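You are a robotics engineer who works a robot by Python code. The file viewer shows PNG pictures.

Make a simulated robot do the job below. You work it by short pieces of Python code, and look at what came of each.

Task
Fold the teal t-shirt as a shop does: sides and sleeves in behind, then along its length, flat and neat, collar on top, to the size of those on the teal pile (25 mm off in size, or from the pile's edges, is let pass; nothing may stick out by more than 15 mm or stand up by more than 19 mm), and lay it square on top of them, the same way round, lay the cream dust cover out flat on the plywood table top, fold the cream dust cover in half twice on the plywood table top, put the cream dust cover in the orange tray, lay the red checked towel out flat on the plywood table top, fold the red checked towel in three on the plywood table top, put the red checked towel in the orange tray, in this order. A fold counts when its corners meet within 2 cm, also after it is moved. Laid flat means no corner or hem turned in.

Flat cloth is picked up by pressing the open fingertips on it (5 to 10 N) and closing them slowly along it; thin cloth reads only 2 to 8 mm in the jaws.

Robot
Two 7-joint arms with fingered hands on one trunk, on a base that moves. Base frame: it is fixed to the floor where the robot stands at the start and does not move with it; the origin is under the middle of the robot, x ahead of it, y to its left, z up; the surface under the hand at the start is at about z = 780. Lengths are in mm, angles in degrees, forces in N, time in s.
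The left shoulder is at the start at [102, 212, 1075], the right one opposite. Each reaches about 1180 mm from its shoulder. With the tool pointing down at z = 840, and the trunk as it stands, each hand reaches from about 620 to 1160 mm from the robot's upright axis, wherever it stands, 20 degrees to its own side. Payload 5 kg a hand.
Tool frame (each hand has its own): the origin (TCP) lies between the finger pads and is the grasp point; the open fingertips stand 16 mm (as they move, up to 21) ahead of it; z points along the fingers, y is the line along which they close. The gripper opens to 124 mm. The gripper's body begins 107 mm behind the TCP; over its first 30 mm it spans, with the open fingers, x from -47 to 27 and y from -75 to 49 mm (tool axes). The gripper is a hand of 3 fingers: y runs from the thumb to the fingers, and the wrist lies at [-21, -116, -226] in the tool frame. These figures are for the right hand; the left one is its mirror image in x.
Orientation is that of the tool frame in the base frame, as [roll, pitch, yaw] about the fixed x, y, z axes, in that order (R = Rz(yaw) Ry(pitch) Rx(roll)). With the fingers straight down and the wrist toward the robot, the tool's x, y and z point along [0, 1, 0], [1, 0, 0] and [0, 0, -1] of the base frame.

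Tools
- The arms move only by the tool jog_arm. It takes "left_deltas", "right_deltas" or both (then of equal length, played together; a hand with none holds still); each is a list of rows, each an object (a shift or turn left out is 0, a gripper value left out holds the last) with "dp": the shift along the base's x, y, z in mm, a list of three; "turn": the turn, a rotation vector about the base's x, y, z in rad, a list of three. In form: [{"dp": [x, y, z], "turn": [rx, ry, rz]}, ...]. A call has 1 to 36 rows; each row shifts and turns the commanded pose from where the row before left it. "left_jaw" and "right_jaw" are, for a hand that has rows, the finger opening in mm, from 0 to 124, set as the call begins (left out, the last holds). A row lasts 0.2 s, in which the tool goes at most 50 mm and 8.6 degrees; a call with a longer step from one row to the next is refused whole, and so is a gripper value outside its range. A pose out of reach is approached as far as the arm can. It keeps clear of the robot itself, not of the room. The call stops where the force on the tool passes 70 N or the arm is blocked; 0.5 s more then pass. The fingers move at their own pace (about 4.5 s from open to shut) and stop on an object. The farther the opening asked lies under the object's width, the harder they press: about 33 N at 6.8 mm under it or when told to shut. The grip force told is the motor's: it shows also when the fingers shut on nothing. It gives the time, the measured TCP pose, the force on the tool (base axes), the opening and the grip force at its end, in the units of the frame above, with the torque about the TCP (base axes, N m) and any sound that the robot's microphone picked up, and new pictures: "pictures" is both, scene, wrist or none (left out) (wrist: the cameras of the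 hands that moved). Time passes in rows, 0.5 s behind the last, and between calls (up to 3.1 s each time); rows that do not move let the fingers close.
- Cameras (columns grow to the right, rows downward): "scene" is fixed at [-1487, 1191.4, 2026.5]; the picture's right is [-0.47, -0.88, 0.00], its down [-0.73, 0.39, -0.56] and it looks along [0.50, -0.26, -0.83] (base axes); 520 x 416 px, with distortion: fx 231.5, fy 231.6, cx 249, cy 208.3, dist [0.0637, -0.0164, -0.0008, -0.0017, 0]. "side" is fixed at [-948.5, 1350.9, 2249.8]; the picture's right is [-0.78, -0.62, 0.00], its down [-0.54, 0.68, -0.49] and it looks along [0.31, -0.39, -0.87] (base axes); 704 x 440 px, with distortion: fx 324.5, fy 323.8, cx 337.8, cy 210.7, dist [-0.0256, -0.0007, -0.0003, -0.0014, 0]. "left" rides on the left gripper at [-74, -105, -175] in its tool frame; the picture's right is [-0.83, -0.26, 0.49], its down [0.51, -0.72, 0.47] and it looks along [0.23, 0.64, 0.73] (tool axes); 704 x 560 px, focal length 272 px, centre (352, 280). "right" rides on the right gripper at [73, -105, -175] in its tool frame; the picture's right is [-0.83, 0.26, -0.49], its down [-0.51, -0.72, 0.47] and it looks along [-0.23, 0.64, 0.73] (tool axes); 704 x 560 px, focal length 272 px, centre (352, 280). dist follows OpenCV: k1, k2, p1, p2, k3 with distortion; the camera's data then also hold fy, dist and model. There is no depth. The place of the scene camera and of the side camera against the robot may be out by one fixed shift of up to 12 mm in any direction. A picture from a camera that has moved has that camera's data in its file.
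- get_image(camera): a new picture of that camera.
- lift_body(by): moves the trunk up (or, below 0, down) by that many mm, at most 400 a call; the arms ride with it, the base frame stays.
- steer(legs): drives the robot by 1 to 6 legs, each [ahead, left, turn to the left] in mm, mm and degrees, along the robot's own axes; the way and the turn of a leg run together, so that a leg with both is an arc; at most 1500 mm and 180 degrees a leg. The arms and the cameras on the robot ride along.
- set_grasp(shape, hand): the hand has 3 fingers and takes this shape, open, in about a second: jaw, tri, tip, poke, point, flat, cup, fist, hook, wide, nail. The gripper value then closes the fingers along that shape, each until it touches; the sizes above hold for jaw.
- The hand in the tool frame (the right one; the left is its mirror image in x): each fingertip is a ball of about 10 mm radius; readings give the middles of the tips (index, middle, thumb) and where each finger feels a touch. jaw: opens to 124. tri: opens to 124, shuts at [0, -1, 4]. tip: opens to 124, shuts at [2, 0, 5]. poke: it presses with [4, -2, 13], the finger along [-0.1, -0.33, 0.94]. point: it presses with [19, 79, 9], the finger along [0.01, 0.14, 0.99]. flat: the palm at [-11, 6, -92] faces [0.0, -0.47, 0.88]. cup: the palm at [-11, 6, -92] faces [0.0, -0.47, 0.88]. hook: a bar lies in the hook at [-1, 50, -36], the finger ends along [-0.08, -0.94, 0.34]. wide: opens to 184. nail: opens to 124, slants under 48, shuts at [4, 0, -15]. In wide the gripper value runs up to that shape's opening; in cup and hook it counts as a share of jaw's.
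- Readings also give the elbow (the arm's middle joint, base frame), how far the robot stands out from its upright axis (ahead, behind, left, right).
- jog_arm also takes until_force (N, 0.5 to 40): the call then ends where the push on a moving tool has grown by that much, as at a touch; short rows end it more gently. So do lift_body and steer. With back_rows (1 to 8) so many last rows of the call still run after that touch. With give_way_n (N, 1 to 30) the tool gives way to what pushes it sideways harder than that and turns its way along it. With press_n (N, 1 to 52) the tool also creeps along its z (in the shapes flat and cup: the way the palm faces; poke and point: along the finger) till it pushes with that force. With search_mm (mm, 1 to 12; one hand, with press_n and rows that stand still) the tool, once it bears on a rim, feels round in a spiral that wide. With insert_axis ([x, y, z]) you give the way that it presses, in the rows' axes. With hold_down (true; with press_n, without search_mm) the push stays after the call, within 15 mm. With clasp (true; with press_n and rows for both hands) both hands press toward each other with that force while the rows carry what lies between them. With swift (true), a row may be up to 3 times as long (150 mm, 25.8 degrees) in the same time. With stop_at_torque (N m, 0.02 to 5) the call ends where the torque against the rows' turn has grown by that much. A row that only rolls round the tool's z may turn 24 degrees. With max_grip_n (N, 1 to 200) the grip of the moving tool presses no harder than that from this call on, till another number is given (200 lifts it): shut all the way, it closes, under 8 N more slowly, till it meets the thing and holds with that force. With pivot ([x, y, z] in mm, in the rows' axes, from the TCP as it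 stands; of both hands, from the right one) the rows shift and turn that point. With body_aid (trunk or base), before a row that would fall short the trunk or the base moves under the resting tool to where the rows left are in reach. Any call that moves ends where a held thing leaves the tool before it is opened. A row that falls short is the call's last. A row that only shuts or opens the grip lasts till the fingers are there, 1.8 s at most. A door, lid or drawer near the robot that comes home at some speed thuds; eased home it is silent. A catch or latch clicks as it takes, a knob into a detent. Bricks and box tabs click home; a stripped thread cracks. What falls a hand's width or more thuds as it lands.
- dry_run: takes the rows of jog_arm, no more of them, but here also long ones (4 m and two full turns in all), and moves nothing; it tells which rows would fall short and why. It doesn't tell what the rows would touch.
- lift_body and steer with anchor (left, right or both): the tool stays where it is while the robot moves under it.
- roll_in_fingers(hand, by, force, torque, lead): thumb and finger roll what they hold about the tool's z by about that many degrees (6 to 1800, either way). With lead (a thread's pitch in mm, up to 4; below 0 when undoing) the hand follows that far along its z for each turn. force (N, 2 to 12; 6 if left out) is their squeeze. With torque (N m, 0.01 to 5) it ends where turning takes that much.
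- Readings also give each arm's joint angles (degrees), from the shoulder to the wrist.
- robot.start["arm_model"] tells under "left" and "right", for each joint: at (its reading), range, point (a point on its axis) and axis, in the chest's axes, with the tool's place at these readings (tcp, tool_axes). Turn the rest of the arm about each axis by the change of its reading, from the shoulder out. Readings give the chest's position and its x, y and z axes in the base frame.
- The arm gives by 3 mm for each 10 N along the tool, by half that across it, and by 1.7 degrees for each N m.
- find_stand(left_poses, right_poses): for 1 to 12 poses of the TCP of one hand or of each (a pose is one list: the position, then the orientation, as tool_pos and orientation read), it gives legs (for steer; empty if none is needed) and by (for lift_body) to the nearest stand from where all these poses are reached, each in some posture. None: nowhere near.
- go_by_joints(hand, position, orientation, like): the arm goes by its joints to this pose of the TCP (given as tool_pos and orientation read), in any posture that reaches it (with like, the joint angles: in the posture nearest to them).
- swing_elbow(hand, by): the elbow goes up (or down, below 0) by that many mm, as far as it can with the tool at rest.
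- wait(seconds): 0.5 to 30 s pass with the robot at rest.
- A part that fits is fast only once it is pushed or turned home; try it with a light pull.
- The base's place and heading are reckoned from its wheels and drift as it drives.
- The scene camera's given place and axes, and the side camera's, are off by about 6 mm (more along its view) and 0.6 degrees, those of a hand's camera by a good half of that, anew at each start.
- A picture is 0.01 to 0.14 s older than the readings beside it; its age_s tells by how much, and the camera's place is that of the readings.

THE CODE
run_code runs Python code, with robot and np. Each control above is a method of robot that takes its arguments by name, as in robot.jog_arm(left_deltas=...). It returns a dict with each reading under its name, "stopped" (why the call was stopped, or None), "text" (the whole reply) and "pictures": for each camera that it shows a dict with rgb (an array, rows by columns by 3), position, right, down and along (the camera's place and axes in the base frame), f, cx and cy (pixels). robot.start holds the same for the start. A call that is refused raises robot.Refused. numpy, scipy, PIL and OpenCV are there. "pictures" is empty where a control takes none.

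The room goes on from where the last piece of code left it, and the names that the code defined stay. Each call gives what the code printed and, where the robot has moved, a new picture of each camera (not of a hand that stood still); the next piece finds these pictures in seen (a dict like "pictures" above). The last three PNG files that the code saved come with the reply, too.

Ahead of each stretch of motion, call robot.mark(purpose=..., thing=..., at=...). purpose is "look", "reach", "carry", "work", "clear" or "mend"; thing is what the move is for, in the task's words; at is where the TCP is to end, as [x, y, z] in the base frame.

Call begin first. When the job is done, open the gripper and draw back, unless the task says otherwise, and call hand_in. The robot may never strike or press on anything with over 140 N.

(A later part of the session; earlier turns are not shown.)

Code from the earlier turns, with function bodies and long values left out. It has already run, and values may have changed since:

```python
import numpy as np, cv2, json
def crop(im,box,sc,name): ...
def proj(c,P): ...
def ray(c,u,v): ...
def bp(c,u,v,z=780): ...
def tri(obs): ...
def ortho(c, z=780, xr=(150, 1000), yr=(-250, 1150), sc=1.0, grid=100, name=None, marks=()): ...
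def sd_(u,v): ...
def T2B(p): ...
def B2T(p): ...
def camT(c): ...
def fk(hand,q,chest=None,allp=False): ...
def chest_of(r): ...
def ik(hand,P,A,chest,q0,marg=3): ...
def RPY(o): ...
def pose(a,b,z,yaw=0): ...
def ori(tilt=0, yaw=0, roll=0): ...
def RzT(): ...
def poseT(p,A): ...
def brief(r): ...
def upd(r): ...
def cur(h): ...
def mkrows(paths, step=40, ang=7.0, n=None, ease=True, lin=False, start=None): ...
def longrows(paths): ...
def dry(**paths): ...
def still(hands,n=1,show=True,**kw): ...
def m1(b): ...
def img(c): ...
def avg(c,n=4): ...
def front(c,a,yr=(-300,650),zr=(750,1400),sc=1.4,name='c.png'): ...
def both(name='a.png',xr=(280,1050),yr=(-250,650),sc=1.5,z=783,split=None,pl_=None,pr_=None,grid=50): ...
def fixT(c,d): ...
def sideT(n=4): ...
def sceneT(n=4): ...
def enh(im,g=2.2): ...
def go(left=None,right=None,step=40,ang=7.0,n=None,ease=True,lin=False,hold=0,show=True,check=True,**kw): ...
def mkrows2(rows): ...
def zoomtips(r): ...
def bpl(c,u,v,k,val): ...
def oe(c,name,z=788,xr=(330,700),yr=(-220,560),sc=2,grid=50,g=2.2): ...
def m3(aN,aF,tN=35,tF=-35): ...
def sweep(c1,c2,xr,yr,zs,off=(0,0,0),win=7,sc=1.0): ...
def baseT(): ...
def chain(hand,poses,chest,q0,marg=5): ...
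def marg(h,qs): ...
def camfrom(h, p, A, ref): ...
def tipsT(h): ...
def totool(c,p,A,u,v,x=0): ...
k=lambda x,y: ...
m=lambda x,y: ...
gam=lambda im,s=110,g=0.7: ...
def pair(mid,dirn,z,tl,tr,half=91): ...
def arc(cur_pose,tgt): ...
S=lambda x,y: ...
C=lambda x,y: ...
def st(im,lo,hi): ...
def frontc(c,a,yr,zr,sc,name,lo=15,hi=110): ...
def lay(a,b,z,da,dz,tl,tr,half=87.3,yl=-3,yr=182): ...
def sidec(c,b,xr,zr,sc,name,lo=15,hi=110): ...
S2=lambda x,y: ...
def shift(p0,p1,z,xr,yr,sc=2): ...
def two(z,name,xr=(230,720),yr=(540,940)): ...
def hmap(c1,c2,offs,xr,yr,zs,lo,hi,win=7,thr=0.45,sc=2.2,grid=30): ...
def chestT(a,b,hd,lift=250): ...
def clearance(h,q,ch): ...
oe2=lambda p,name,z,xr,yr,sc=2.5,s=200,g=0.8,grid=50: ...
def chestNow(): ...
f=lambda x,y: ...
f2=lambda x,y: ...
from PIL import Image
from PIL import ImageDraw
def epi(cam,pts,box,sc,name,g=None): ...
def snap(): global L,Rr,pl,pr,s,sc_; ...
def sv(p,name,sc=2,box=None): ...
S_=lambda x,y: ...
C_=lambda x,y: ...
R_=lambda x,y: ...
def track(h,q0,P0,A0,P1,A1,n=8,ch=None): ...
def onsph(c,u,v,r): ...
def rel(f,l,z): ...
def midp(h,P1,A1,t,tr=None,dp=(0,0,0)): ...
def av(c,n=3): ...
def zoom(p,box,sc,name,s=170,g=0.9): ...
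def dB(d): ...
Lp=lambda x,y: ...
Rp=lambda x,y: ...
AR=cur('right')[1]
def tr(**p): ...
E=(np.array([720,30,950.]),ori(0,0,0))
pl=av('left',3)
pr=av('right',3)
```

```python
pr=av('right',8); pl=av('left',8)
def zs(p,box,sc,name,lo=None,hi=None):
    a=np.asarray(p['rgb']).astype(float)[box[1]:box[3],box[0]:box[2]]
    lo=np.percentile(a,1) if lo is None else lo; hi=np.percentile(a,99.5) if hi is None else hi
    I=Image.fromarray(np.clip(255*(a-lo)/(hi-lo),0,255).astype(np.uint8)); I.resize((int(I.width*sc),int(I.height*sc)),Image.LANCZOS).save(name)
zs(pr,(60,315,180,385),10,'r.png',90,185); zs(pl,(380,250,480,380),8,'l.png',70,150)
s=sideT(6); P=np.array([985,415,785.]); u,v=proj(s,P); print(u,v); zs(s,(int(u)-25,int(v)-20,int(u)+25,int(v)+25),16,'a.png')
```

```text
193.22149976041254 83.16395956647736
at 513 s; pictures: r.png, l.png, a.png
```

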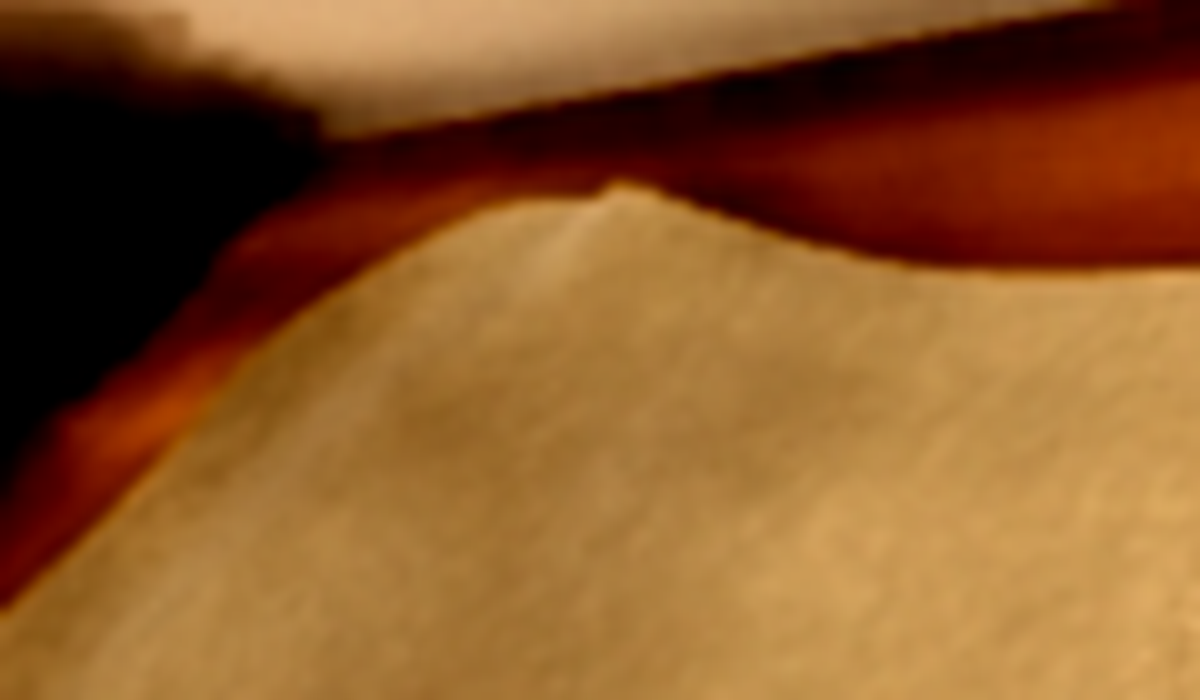

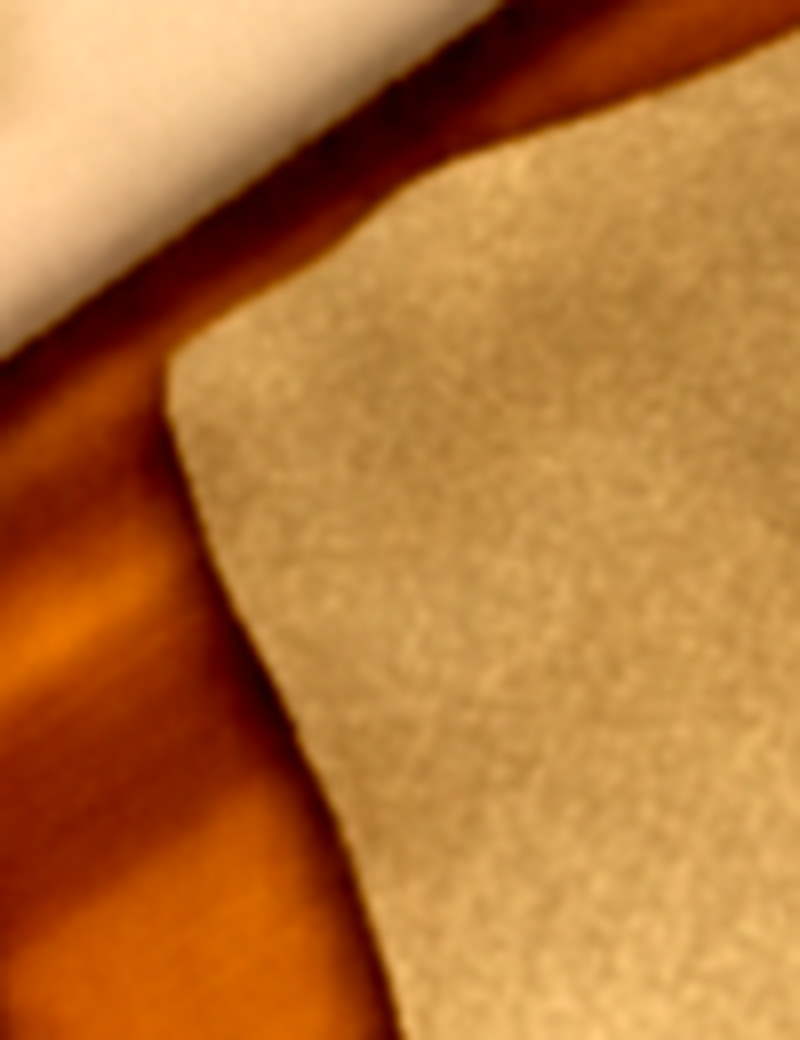

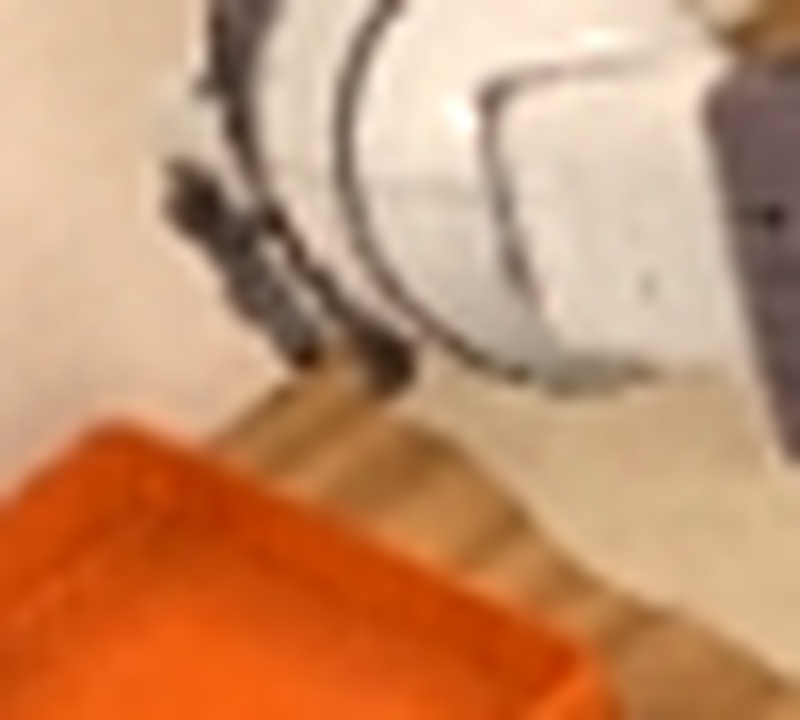

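```python
robot.mark(purpose='reach',thing='cream dust cover',at=[float(x) for x in T2B(np.array([700,40,950.]))])
r=go(left=[(np.array([820,478,905.]),ori(8,-6,0)),(np.array([700,470,950.]),ori(-1,-6,0))],right=[(np.array([800,-15,880.]),ori(20,0,30)),(np.array([680,30,950.]),ori(0,0,0))],step=30,left_jaw=40,right_jaw=40)
pl=av('left',2); pr=av('right',2); L=camT(pl); Rr=camT(pr); s=sideT(4); sc_=sceneT(4)
oe2(pl,'l.png',783,(480,1040),(-40,560),sc=1.8); oe2(pr,'r.png',783,(480,1040),(-40,560),sc=1.8)
```

```text
stopped: None | t 516.3
left T [699.5 470.1 949.8] ori [-179.0, -0.4, 90.2] F [0.1, 0.5, 0.3] open 37.8 grip 0.1 q [131.6, 55.7, -121.6, 95.2, 70.4, -42.6, 46.4] elb [ 235.  725. 1317.]
right T [679.6  29.4 950.1] ori [179.9, 0.1, 96.2] F [0.5, -0.3, 0.4] open 37.2 grip 0.1 q [132.6, 33.5, -123.0, 100.1, 59.6, -51.7, 81.2] elb [ 324. -317. 1356.]
at 516 s; pictures: scene, right, left, side, l.png, r.png
```

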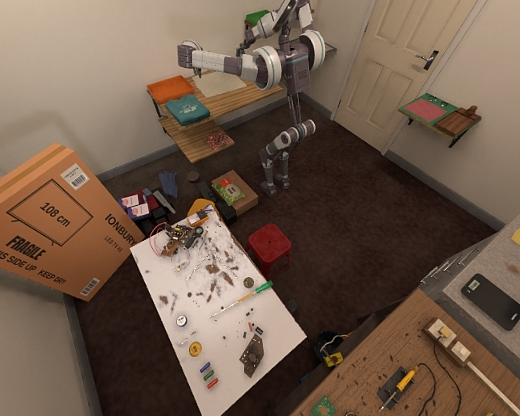

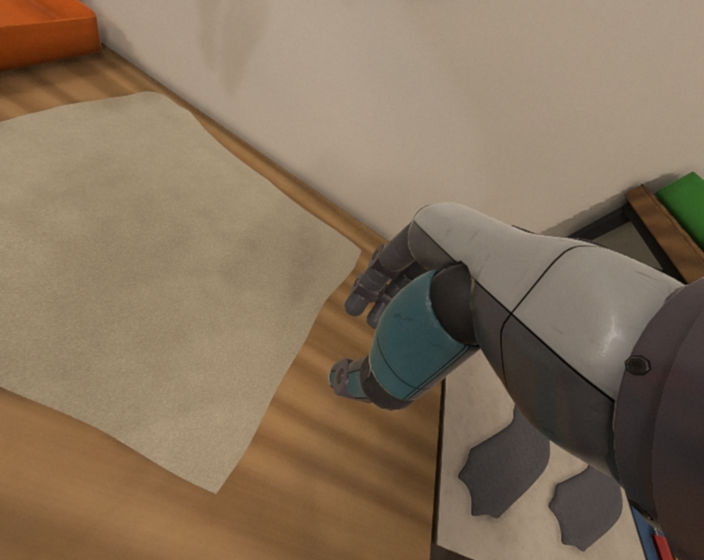

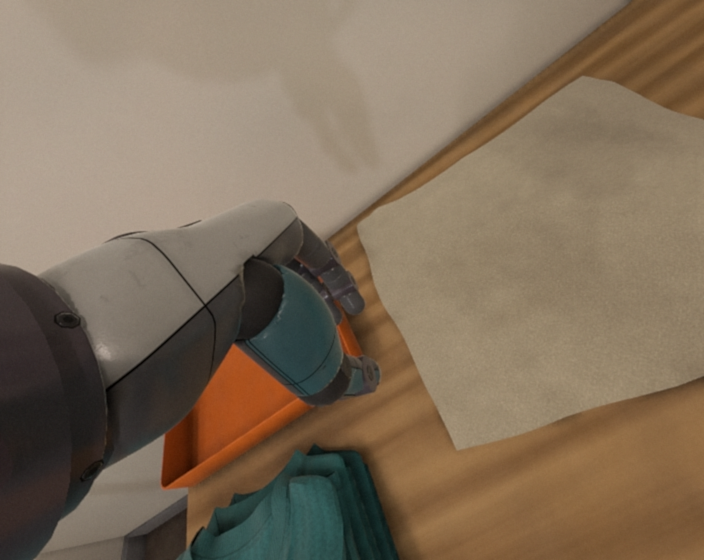

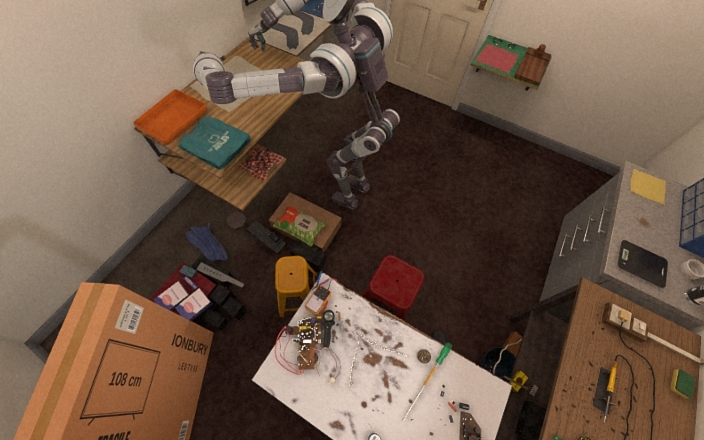

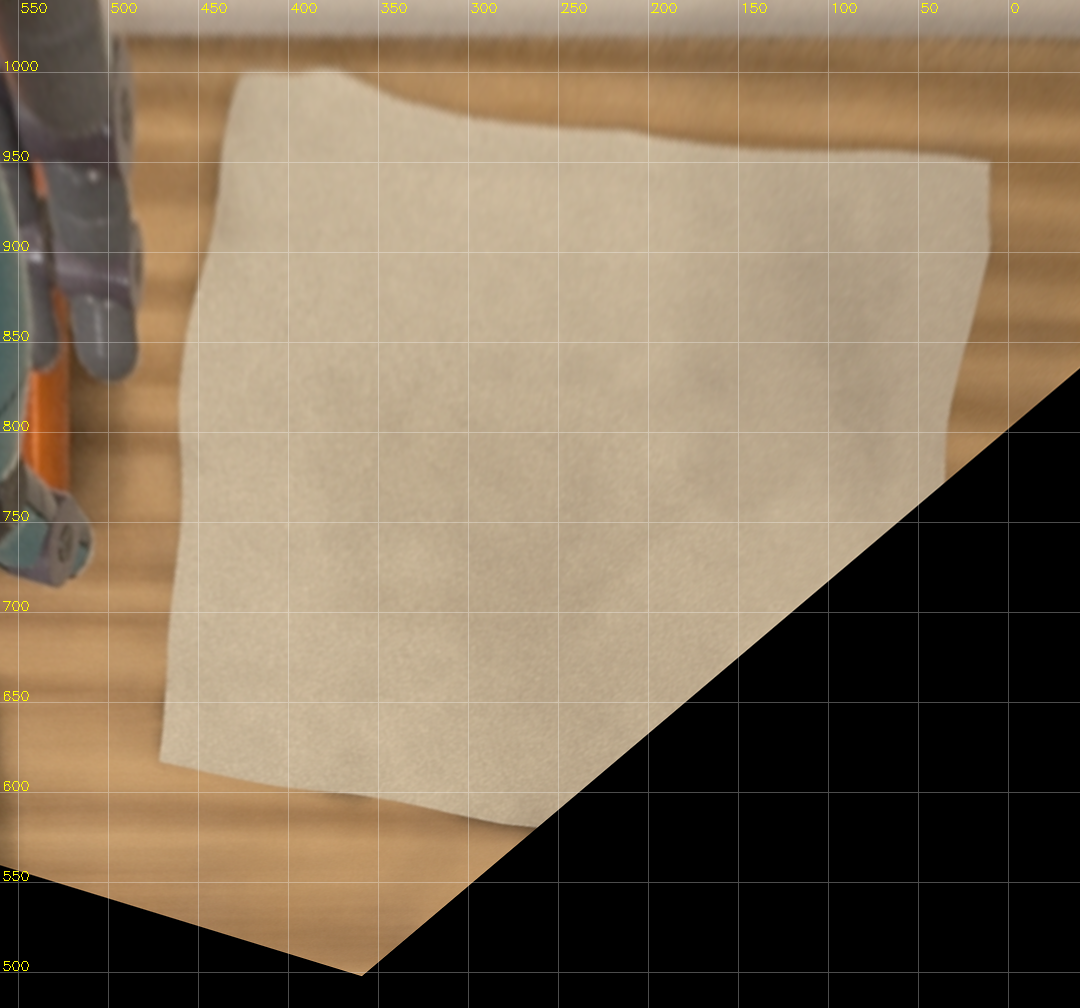

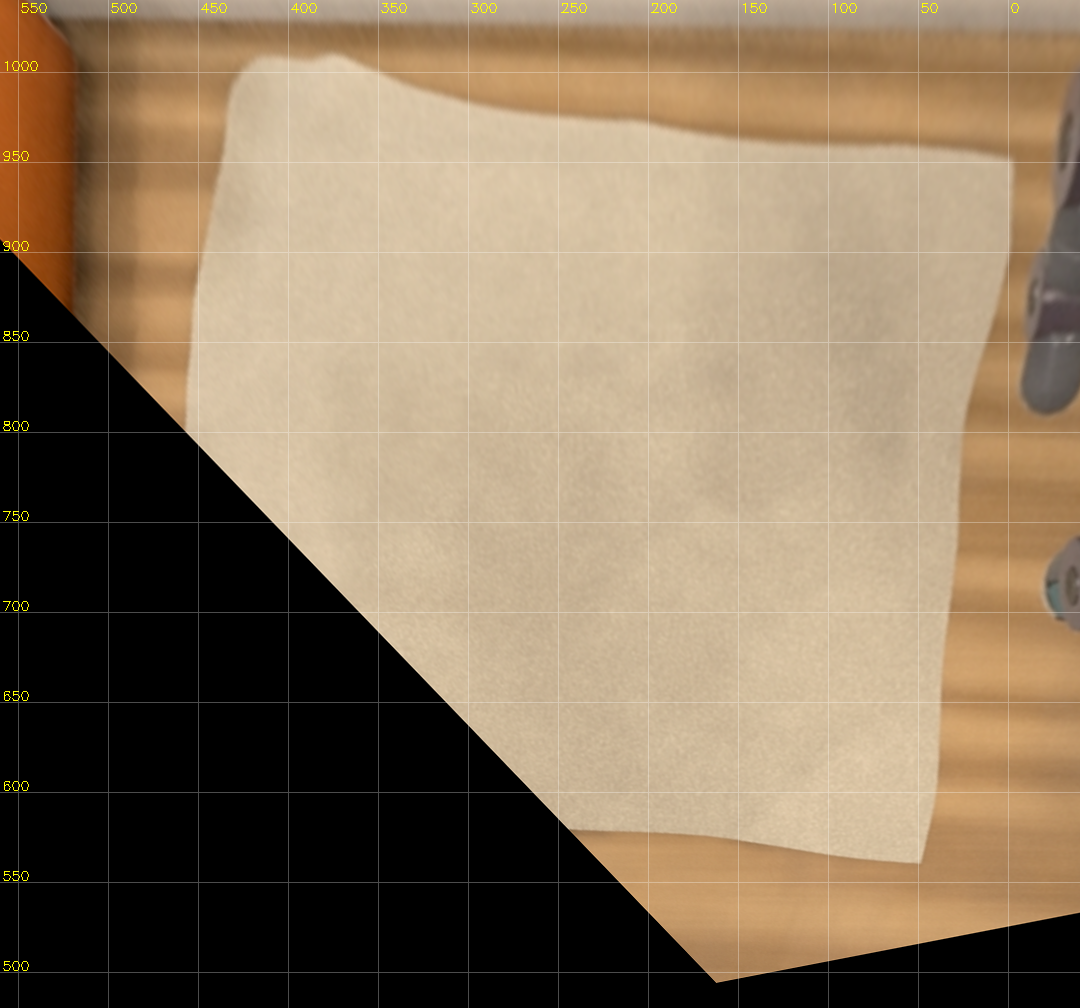

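```python
def tipov(h,p,name):
    c=camT(p); box=(310,270,410,410); sc=8
    a=np.asarray(p['rgb']).astype(float)
    I=Image.fromarray(np.clip(255*(a/170)**0.7,0,255).astype(np.uint8)).crop(box).resize((800,1120),Image.BICUBIC); d=ImageDraw.Draw(I)
    for t in tipsT(h):
        u,v=proj(c,t); rr=272*9.5/((t-c['position'])@c['along'])*sc; x,y=(u+.5-box[0])*sc,(v+.5-box[1])*sc
        d.ellipse([x-rr,y-rr,x+rr,y+rr],outline=(0,255,0))
    return I
I=Image.new('RGB',(1600,1120)); I.paste(tipov('left',pl,''),(0,0)); I.paste(tipov('right',pr,''),(800,0)); I.save('a.png')
def corner_sheet(items,name,R=14,sc=14):
    I=Image.new('RGB',(2*R*sc*len(items),2*R*sc))
    for i,(p,u,v) in enumerate(items):
        a=np.asarray(p['rgb']).astype(float)
        J=Image.fromarray(np.clip(255*(a/200),0,255).astype(np.uint8)).crop((u-R,v-R,u+R,v+R)).resize((2*R*sc,2*R*sc),Image.BICUBIC)
        d=ImageDraw.Draw(J); c=(R+.5)*sc; d.line([c-8,c,c+8,c],fill=(0,255,0)); d.line([c,c-8,c,c+8],fill=(0,255,0)); I.paste(J,(i*2*R*sc,0))
    I.save(name)
corner_sheet([(pl,457,449),(pl,357,225),(pr,216,492),(pr,361,251)],'b.png')
```

```text
at 516 s; pictures: a.png, b.png
```

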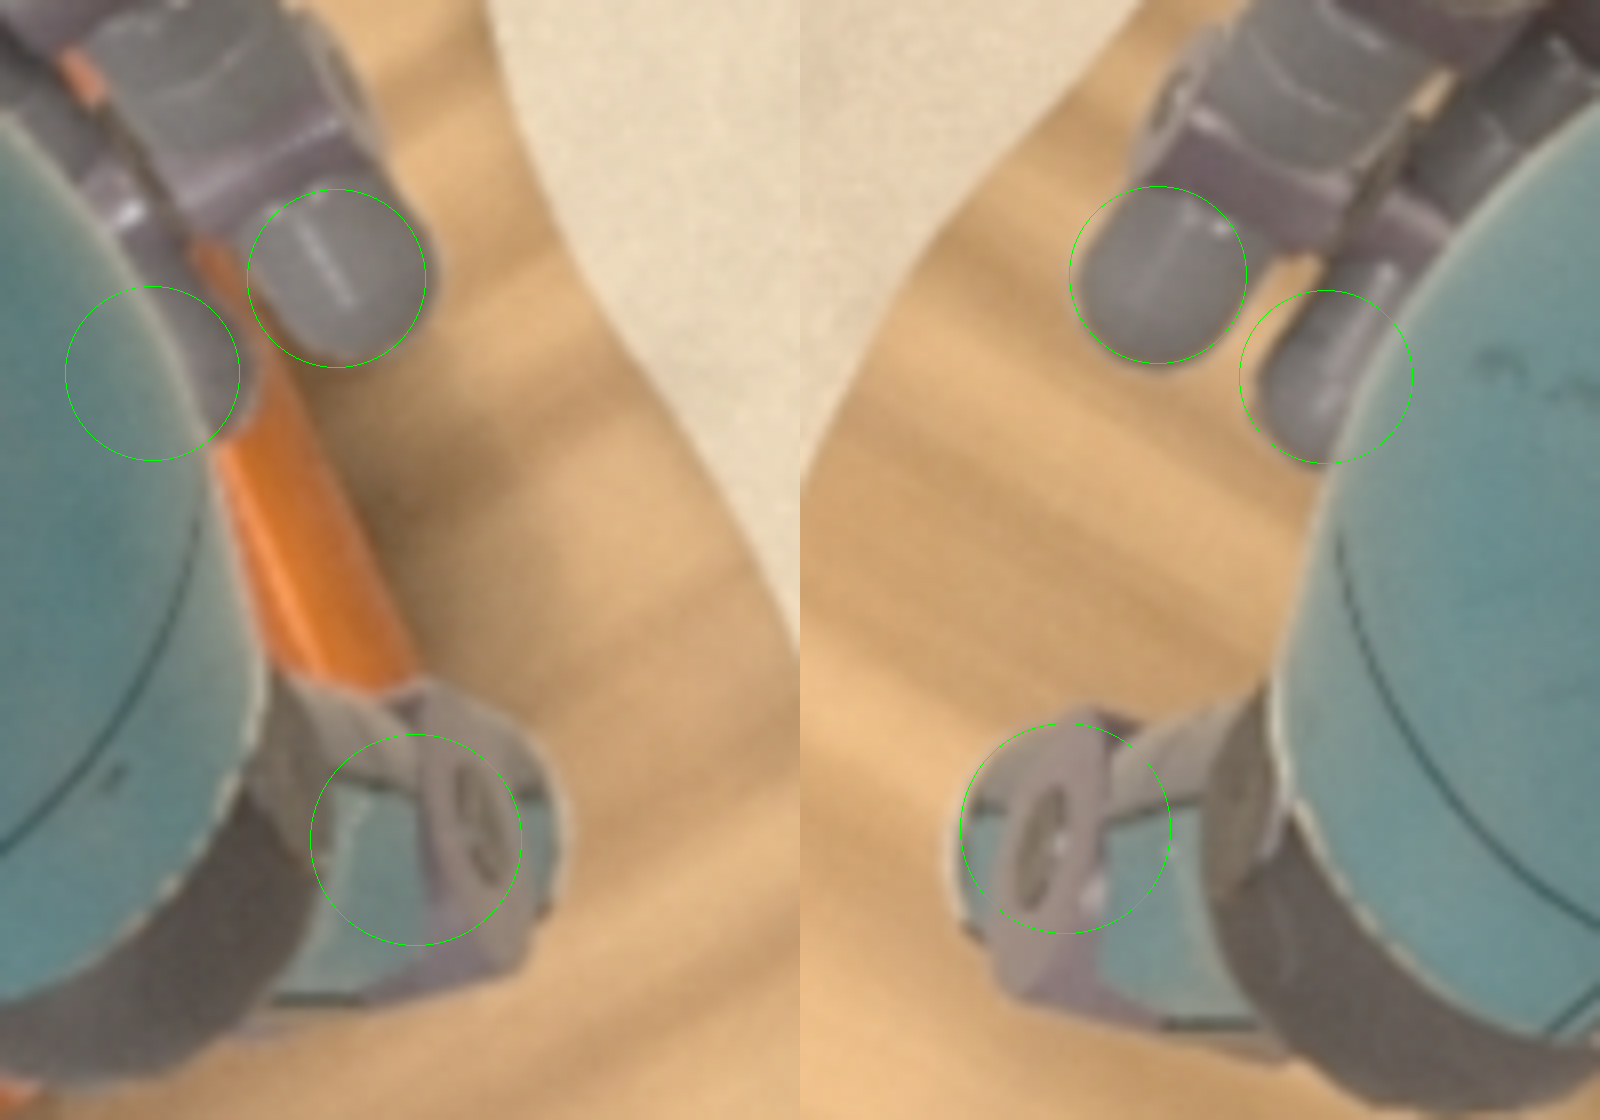

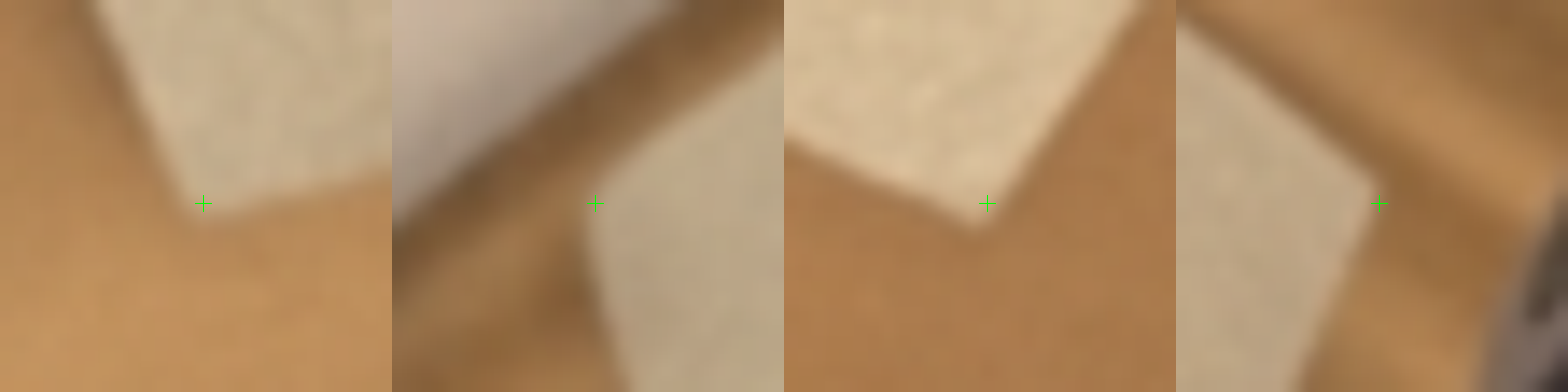

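```python
NL=bp(L,456.3-2,450.5,782); FL=bp(L,356.5-2,224.5,784); NR=bp(Rr,215.5,493,782); FR=bp(Rr,361,248.7,782)
print(NL,FL,NR,FR,np.linalg.norm(NL-FL),np.linalg.norm(NR-FR))
mL=(NL+FL)/2; mR=(NR+FR)/2; v_=(mL-mR); v_[2]=0; v_/=np.linalg.norm(v_); yaw=np.degrees(np.arctan2(v_[1],v_[0]))-90; print(mL,mR,yaw)
gL=mL+v_*(10-22); gR=mR+v_*(3+20); gL[0]+=1.5; print(gL,gR)
gL[2]=805; gR[2]=806
AL=ori(-1,yaw,0); AR=ori(0,yaw,0)
robot.mark(purpose='reach',thing='cream dust cover',at=[float(x) for x in T2B(gR)])
r=go(left=[(gL+[-8,0,45],AL),(gL,AL)],right=[(gR+[-8,0,45],AR),(gR,AR)],step=25,left_jaw=34,right_jaw=34)
r=still(['left','right'],7,press_n=7)
snap(); sv(pl,'l.png',3,(250,170,600,520)); sv(pr,'r.png',3,(104,170,454,520))
```

```text
[617.53598238 473.7321824  782.        ] [1001.26252394  428.74073314  784.        ] [560.60444897  48.67880755 782.        ] [954.95264971  -2.28998488 782.        ] 386.36031007236386 397.6283707555098
[809.39925316 451.23645777 783.        ] [757.77854934  23.19441133 782.        ] -6.8765064958489575
[809.46249604 439.32277954 783.        ] [760.53233381  46.02896128 782.        ]
stopped: None | t 518.8
left T [810.3 439.1 804.5] ori [-179.0, 0.0, 89.6] F [0.6, 0.5, 0.6] open 32.7 grip 0.1 q [115.2, 38.8, -120.2, 67.5, 77.9, -29.8, 38.2] elb [ 336.  621. 1234.]
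right T [761.3  46.7 805.8] ori [-179.9, -0.2, 89.2] F [0.2, -0.3, 0.7] open 33.6 grip 0.1 q [118.5, 22.3, -123.9, 78.3, 55.6, -46.2, 86.5] elb [ 377. -234. 1257.]
stopped: None | t 520.4
left T [810.4 439.4 798.2] ori [-179.2, 0.3, 89.3] F [1.1, 1.5, 6.4] open 33.0 grip 0.2 q [114.2, 38.7, -119.6, 66.5, 78.7, -29.1, 36.8] elb [ 336.  620. 1227.]
right T [760.7  46.5 798.5] ori [179.9, -0.3, 89.2] F [0.1, -1.0, 6.9] open 33.9 grip 0.1 q [117.6, 22.2, -123.7, 77.7, 54.8, -46.0, 86.8] elb [ 378. -233. 1250.]
at 520 s; pictures: scene, right, left, side, l.png, r.png
```

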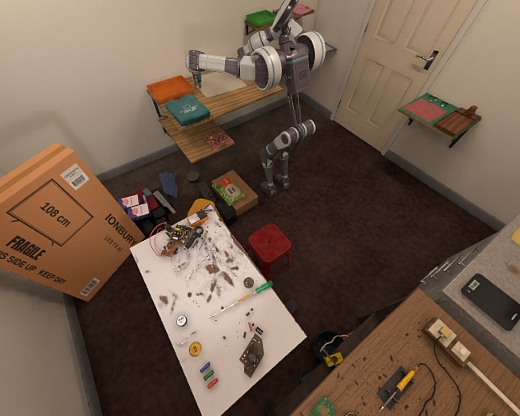

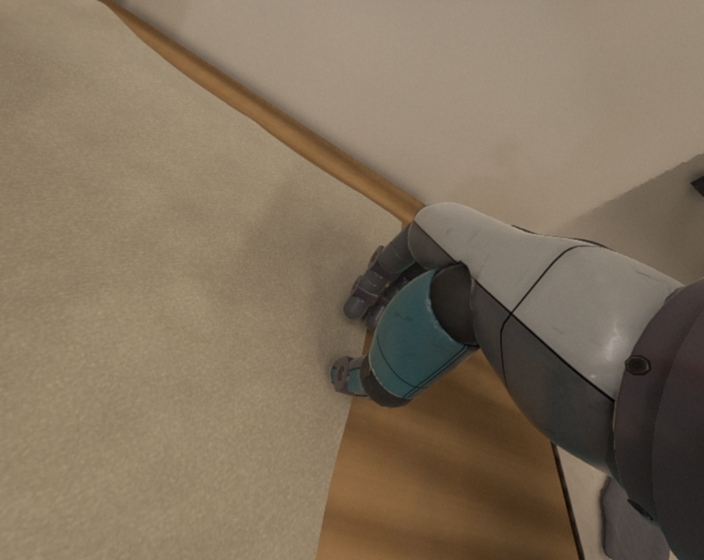

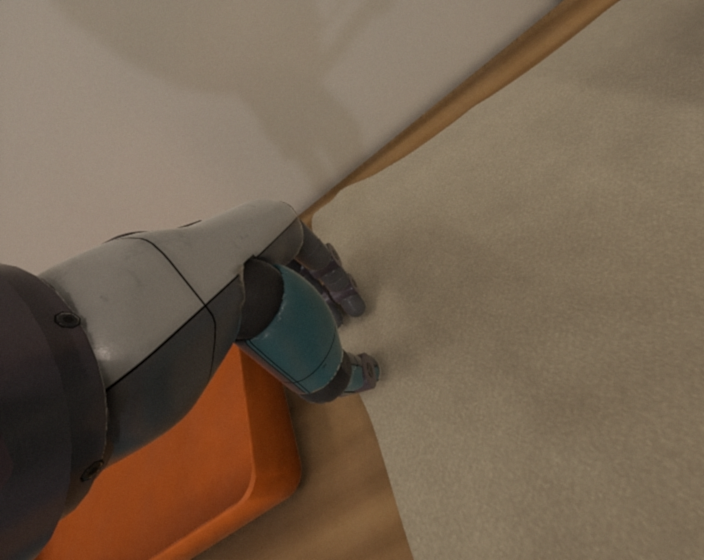

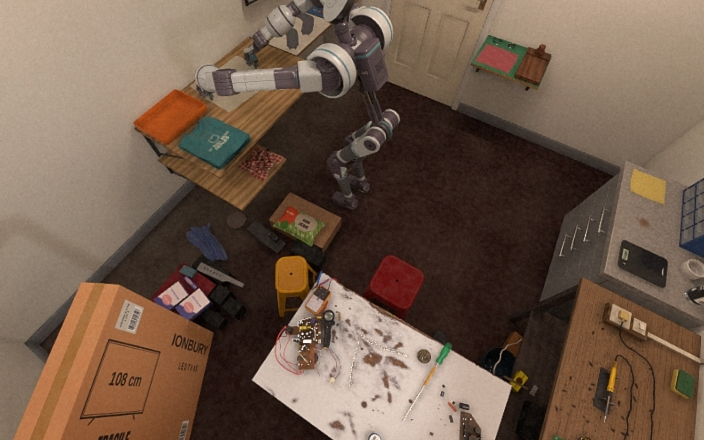

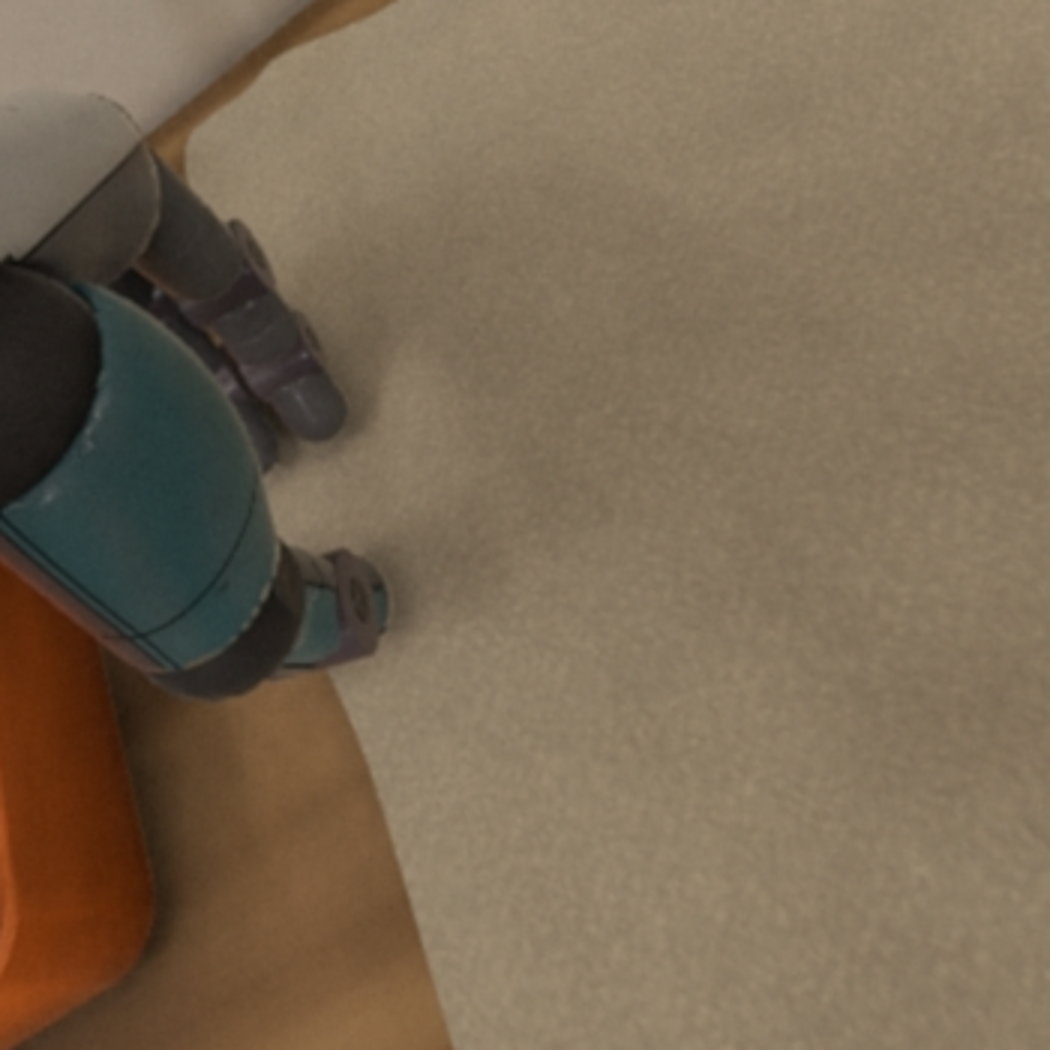

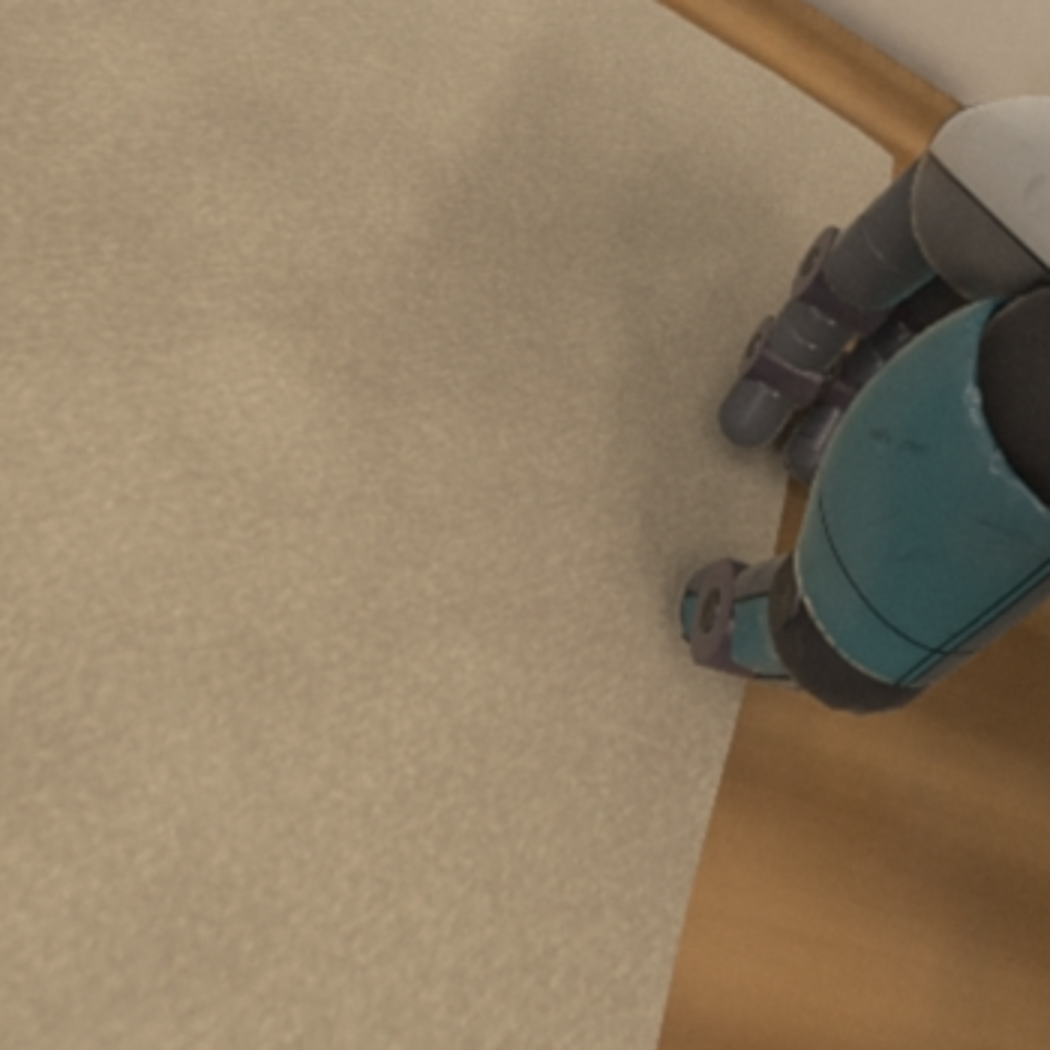

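```python
pl=av('left',10); L=camT(pl)
zs(pl,(295,165,375,245),13,'l.png',60,150)
oe2(pl,'a.png',783,(900,1030),(300,470),sc=6,s=170,grid=25)
```

```text
at 520 s; pictures: l.png, a.png
```

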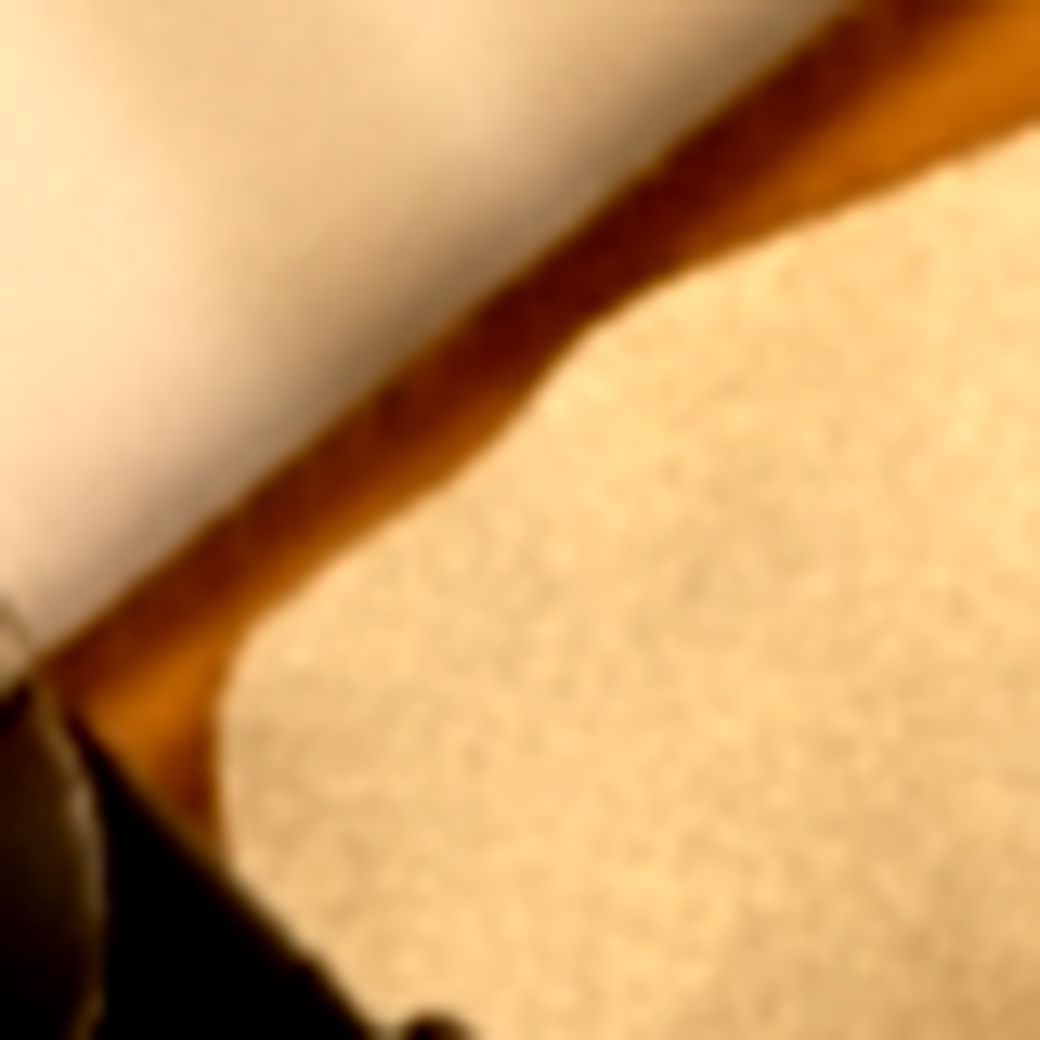

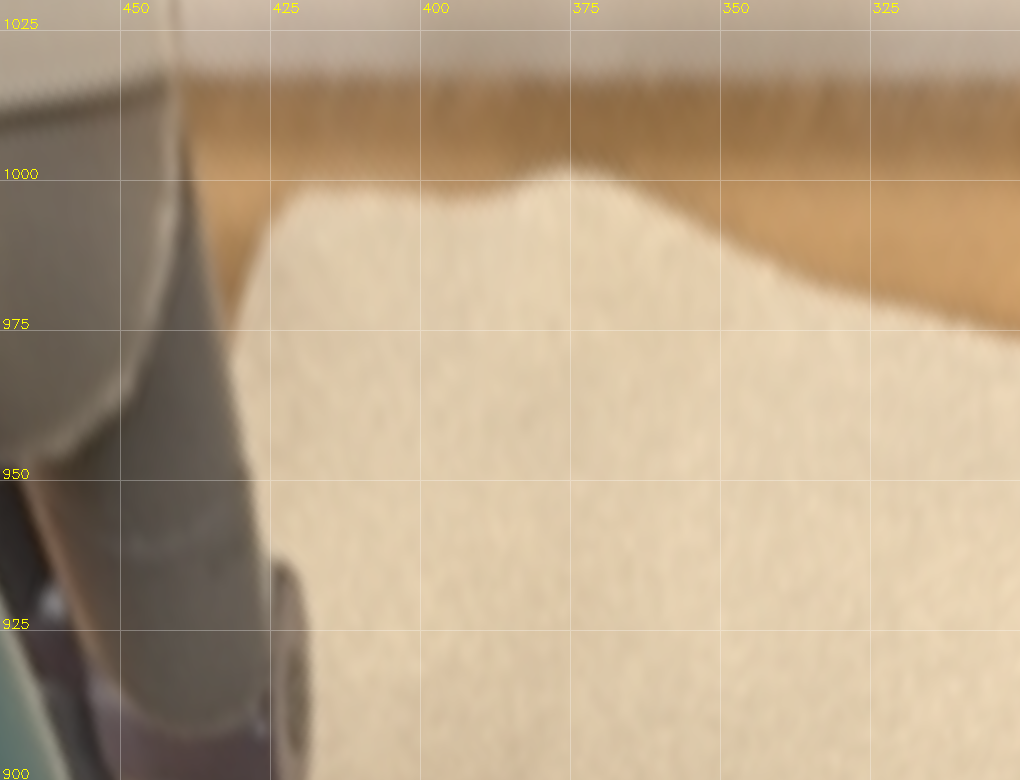

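```python
pL=cur('left')[0]; pR=cur('right')[0]
qL_=np.array([655,448,804.]); qR_=np.array([600,68,805.])
robot.mark(purpose='work',thing='cream dust cover, draw it flat',at=[float(x) for x in T2B(qR_+[-45,-8,-6])])
r=go(left=[(pL+[-6,0,24],AL),((pL+qL_)/2+[0,0,38],AL),(qL_+[5,0,20],AL),(qL_,AL)],right=[(pR+[-6,0,24],AR),((pR+qR_)/2+[0,0,38],AR),(qR_+[5,0,20],AR),(qR_,AR)],step=25)
r=still(['left','right'],5,press_n=4)
rl=[{'dp':dB([-6.5,-1.2,0])} for _ in range(8)]; rr=[{'dp':dB([-6.0,-1.2,0])} for _ in range(8)]
r=upd(robot.jog_arm(left_deltas=rl,right_deltas=rr,press_n=4)); brief(r)
pl=av('left',6); L=camT(pl)
oe2(pl,'a.png',783,(600,1030),(100,500),sc=2.5,s=170)
```

```text
stopped: None | t 523.1
left T [654.6 447.7 799.8] ori [-178.6, -0.2, 89.8] F [0.7, 0.7, 0.3] open 33.0 grip 0.0 q [118.2, 54.6, -122.3, 96.9, 50.5, -36.2, 63.2] elb [ 249.  719. 1251.]
right T [599.5  68.3 800.1] ori [-179.9, 0.4, 89.2] F [0.1, -0.5, 0.7] open 33.6 grip 0.2 q [119.8, 29.0, -125.1, 105.2, 41.2, -60.3, 105.6] elb [ 355. -286. 1268.]
stopped: None | t 524.3
left T [654.3 447.6 798.1] ori [-178.8, -0.2, 89.8] F [0.9, 0.9, 3.8] open 33.0 grip 0.1 q [117.8, 54.6, -122.1, 96.9, 50.0, -36.1, 63.6] elb [ 248.  719. 1250.]
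right T [600.4  67.9 798.3] ori [180.0, 0.3, 89.2] F [0.2, -1.0, 4.3] open 33.6 grip 0.0 q [119.5, 29.0, -125.0, 104.9, 40.8, -60.2, 105.6] elb [ 355. -286. 1266.]
stopped: None | t 526.4
left T [602.1 438.  797.5] ori [-178.9, -0.2, 89.8] F [1.1, 0.4, 2.8] open 33.9 grip 0.1 q [116.1, 59.1, -120.1, 105.4, 43.1, -40.4, 68.4] elb [ 219.  742. 1241.]
right T [552.8  58.6 798.3] ori [180.0, 0.3, 89.2] F [1.4, -0.2, 4.7] open 32.4 grip 0.0 q [118.8, 32.3, -124.8, 112.2, 37.2, -64.3, 108.5] elb [ 341. -309. 1260.]
at 527 s; pictures: scene, right, left, side, a.png
```

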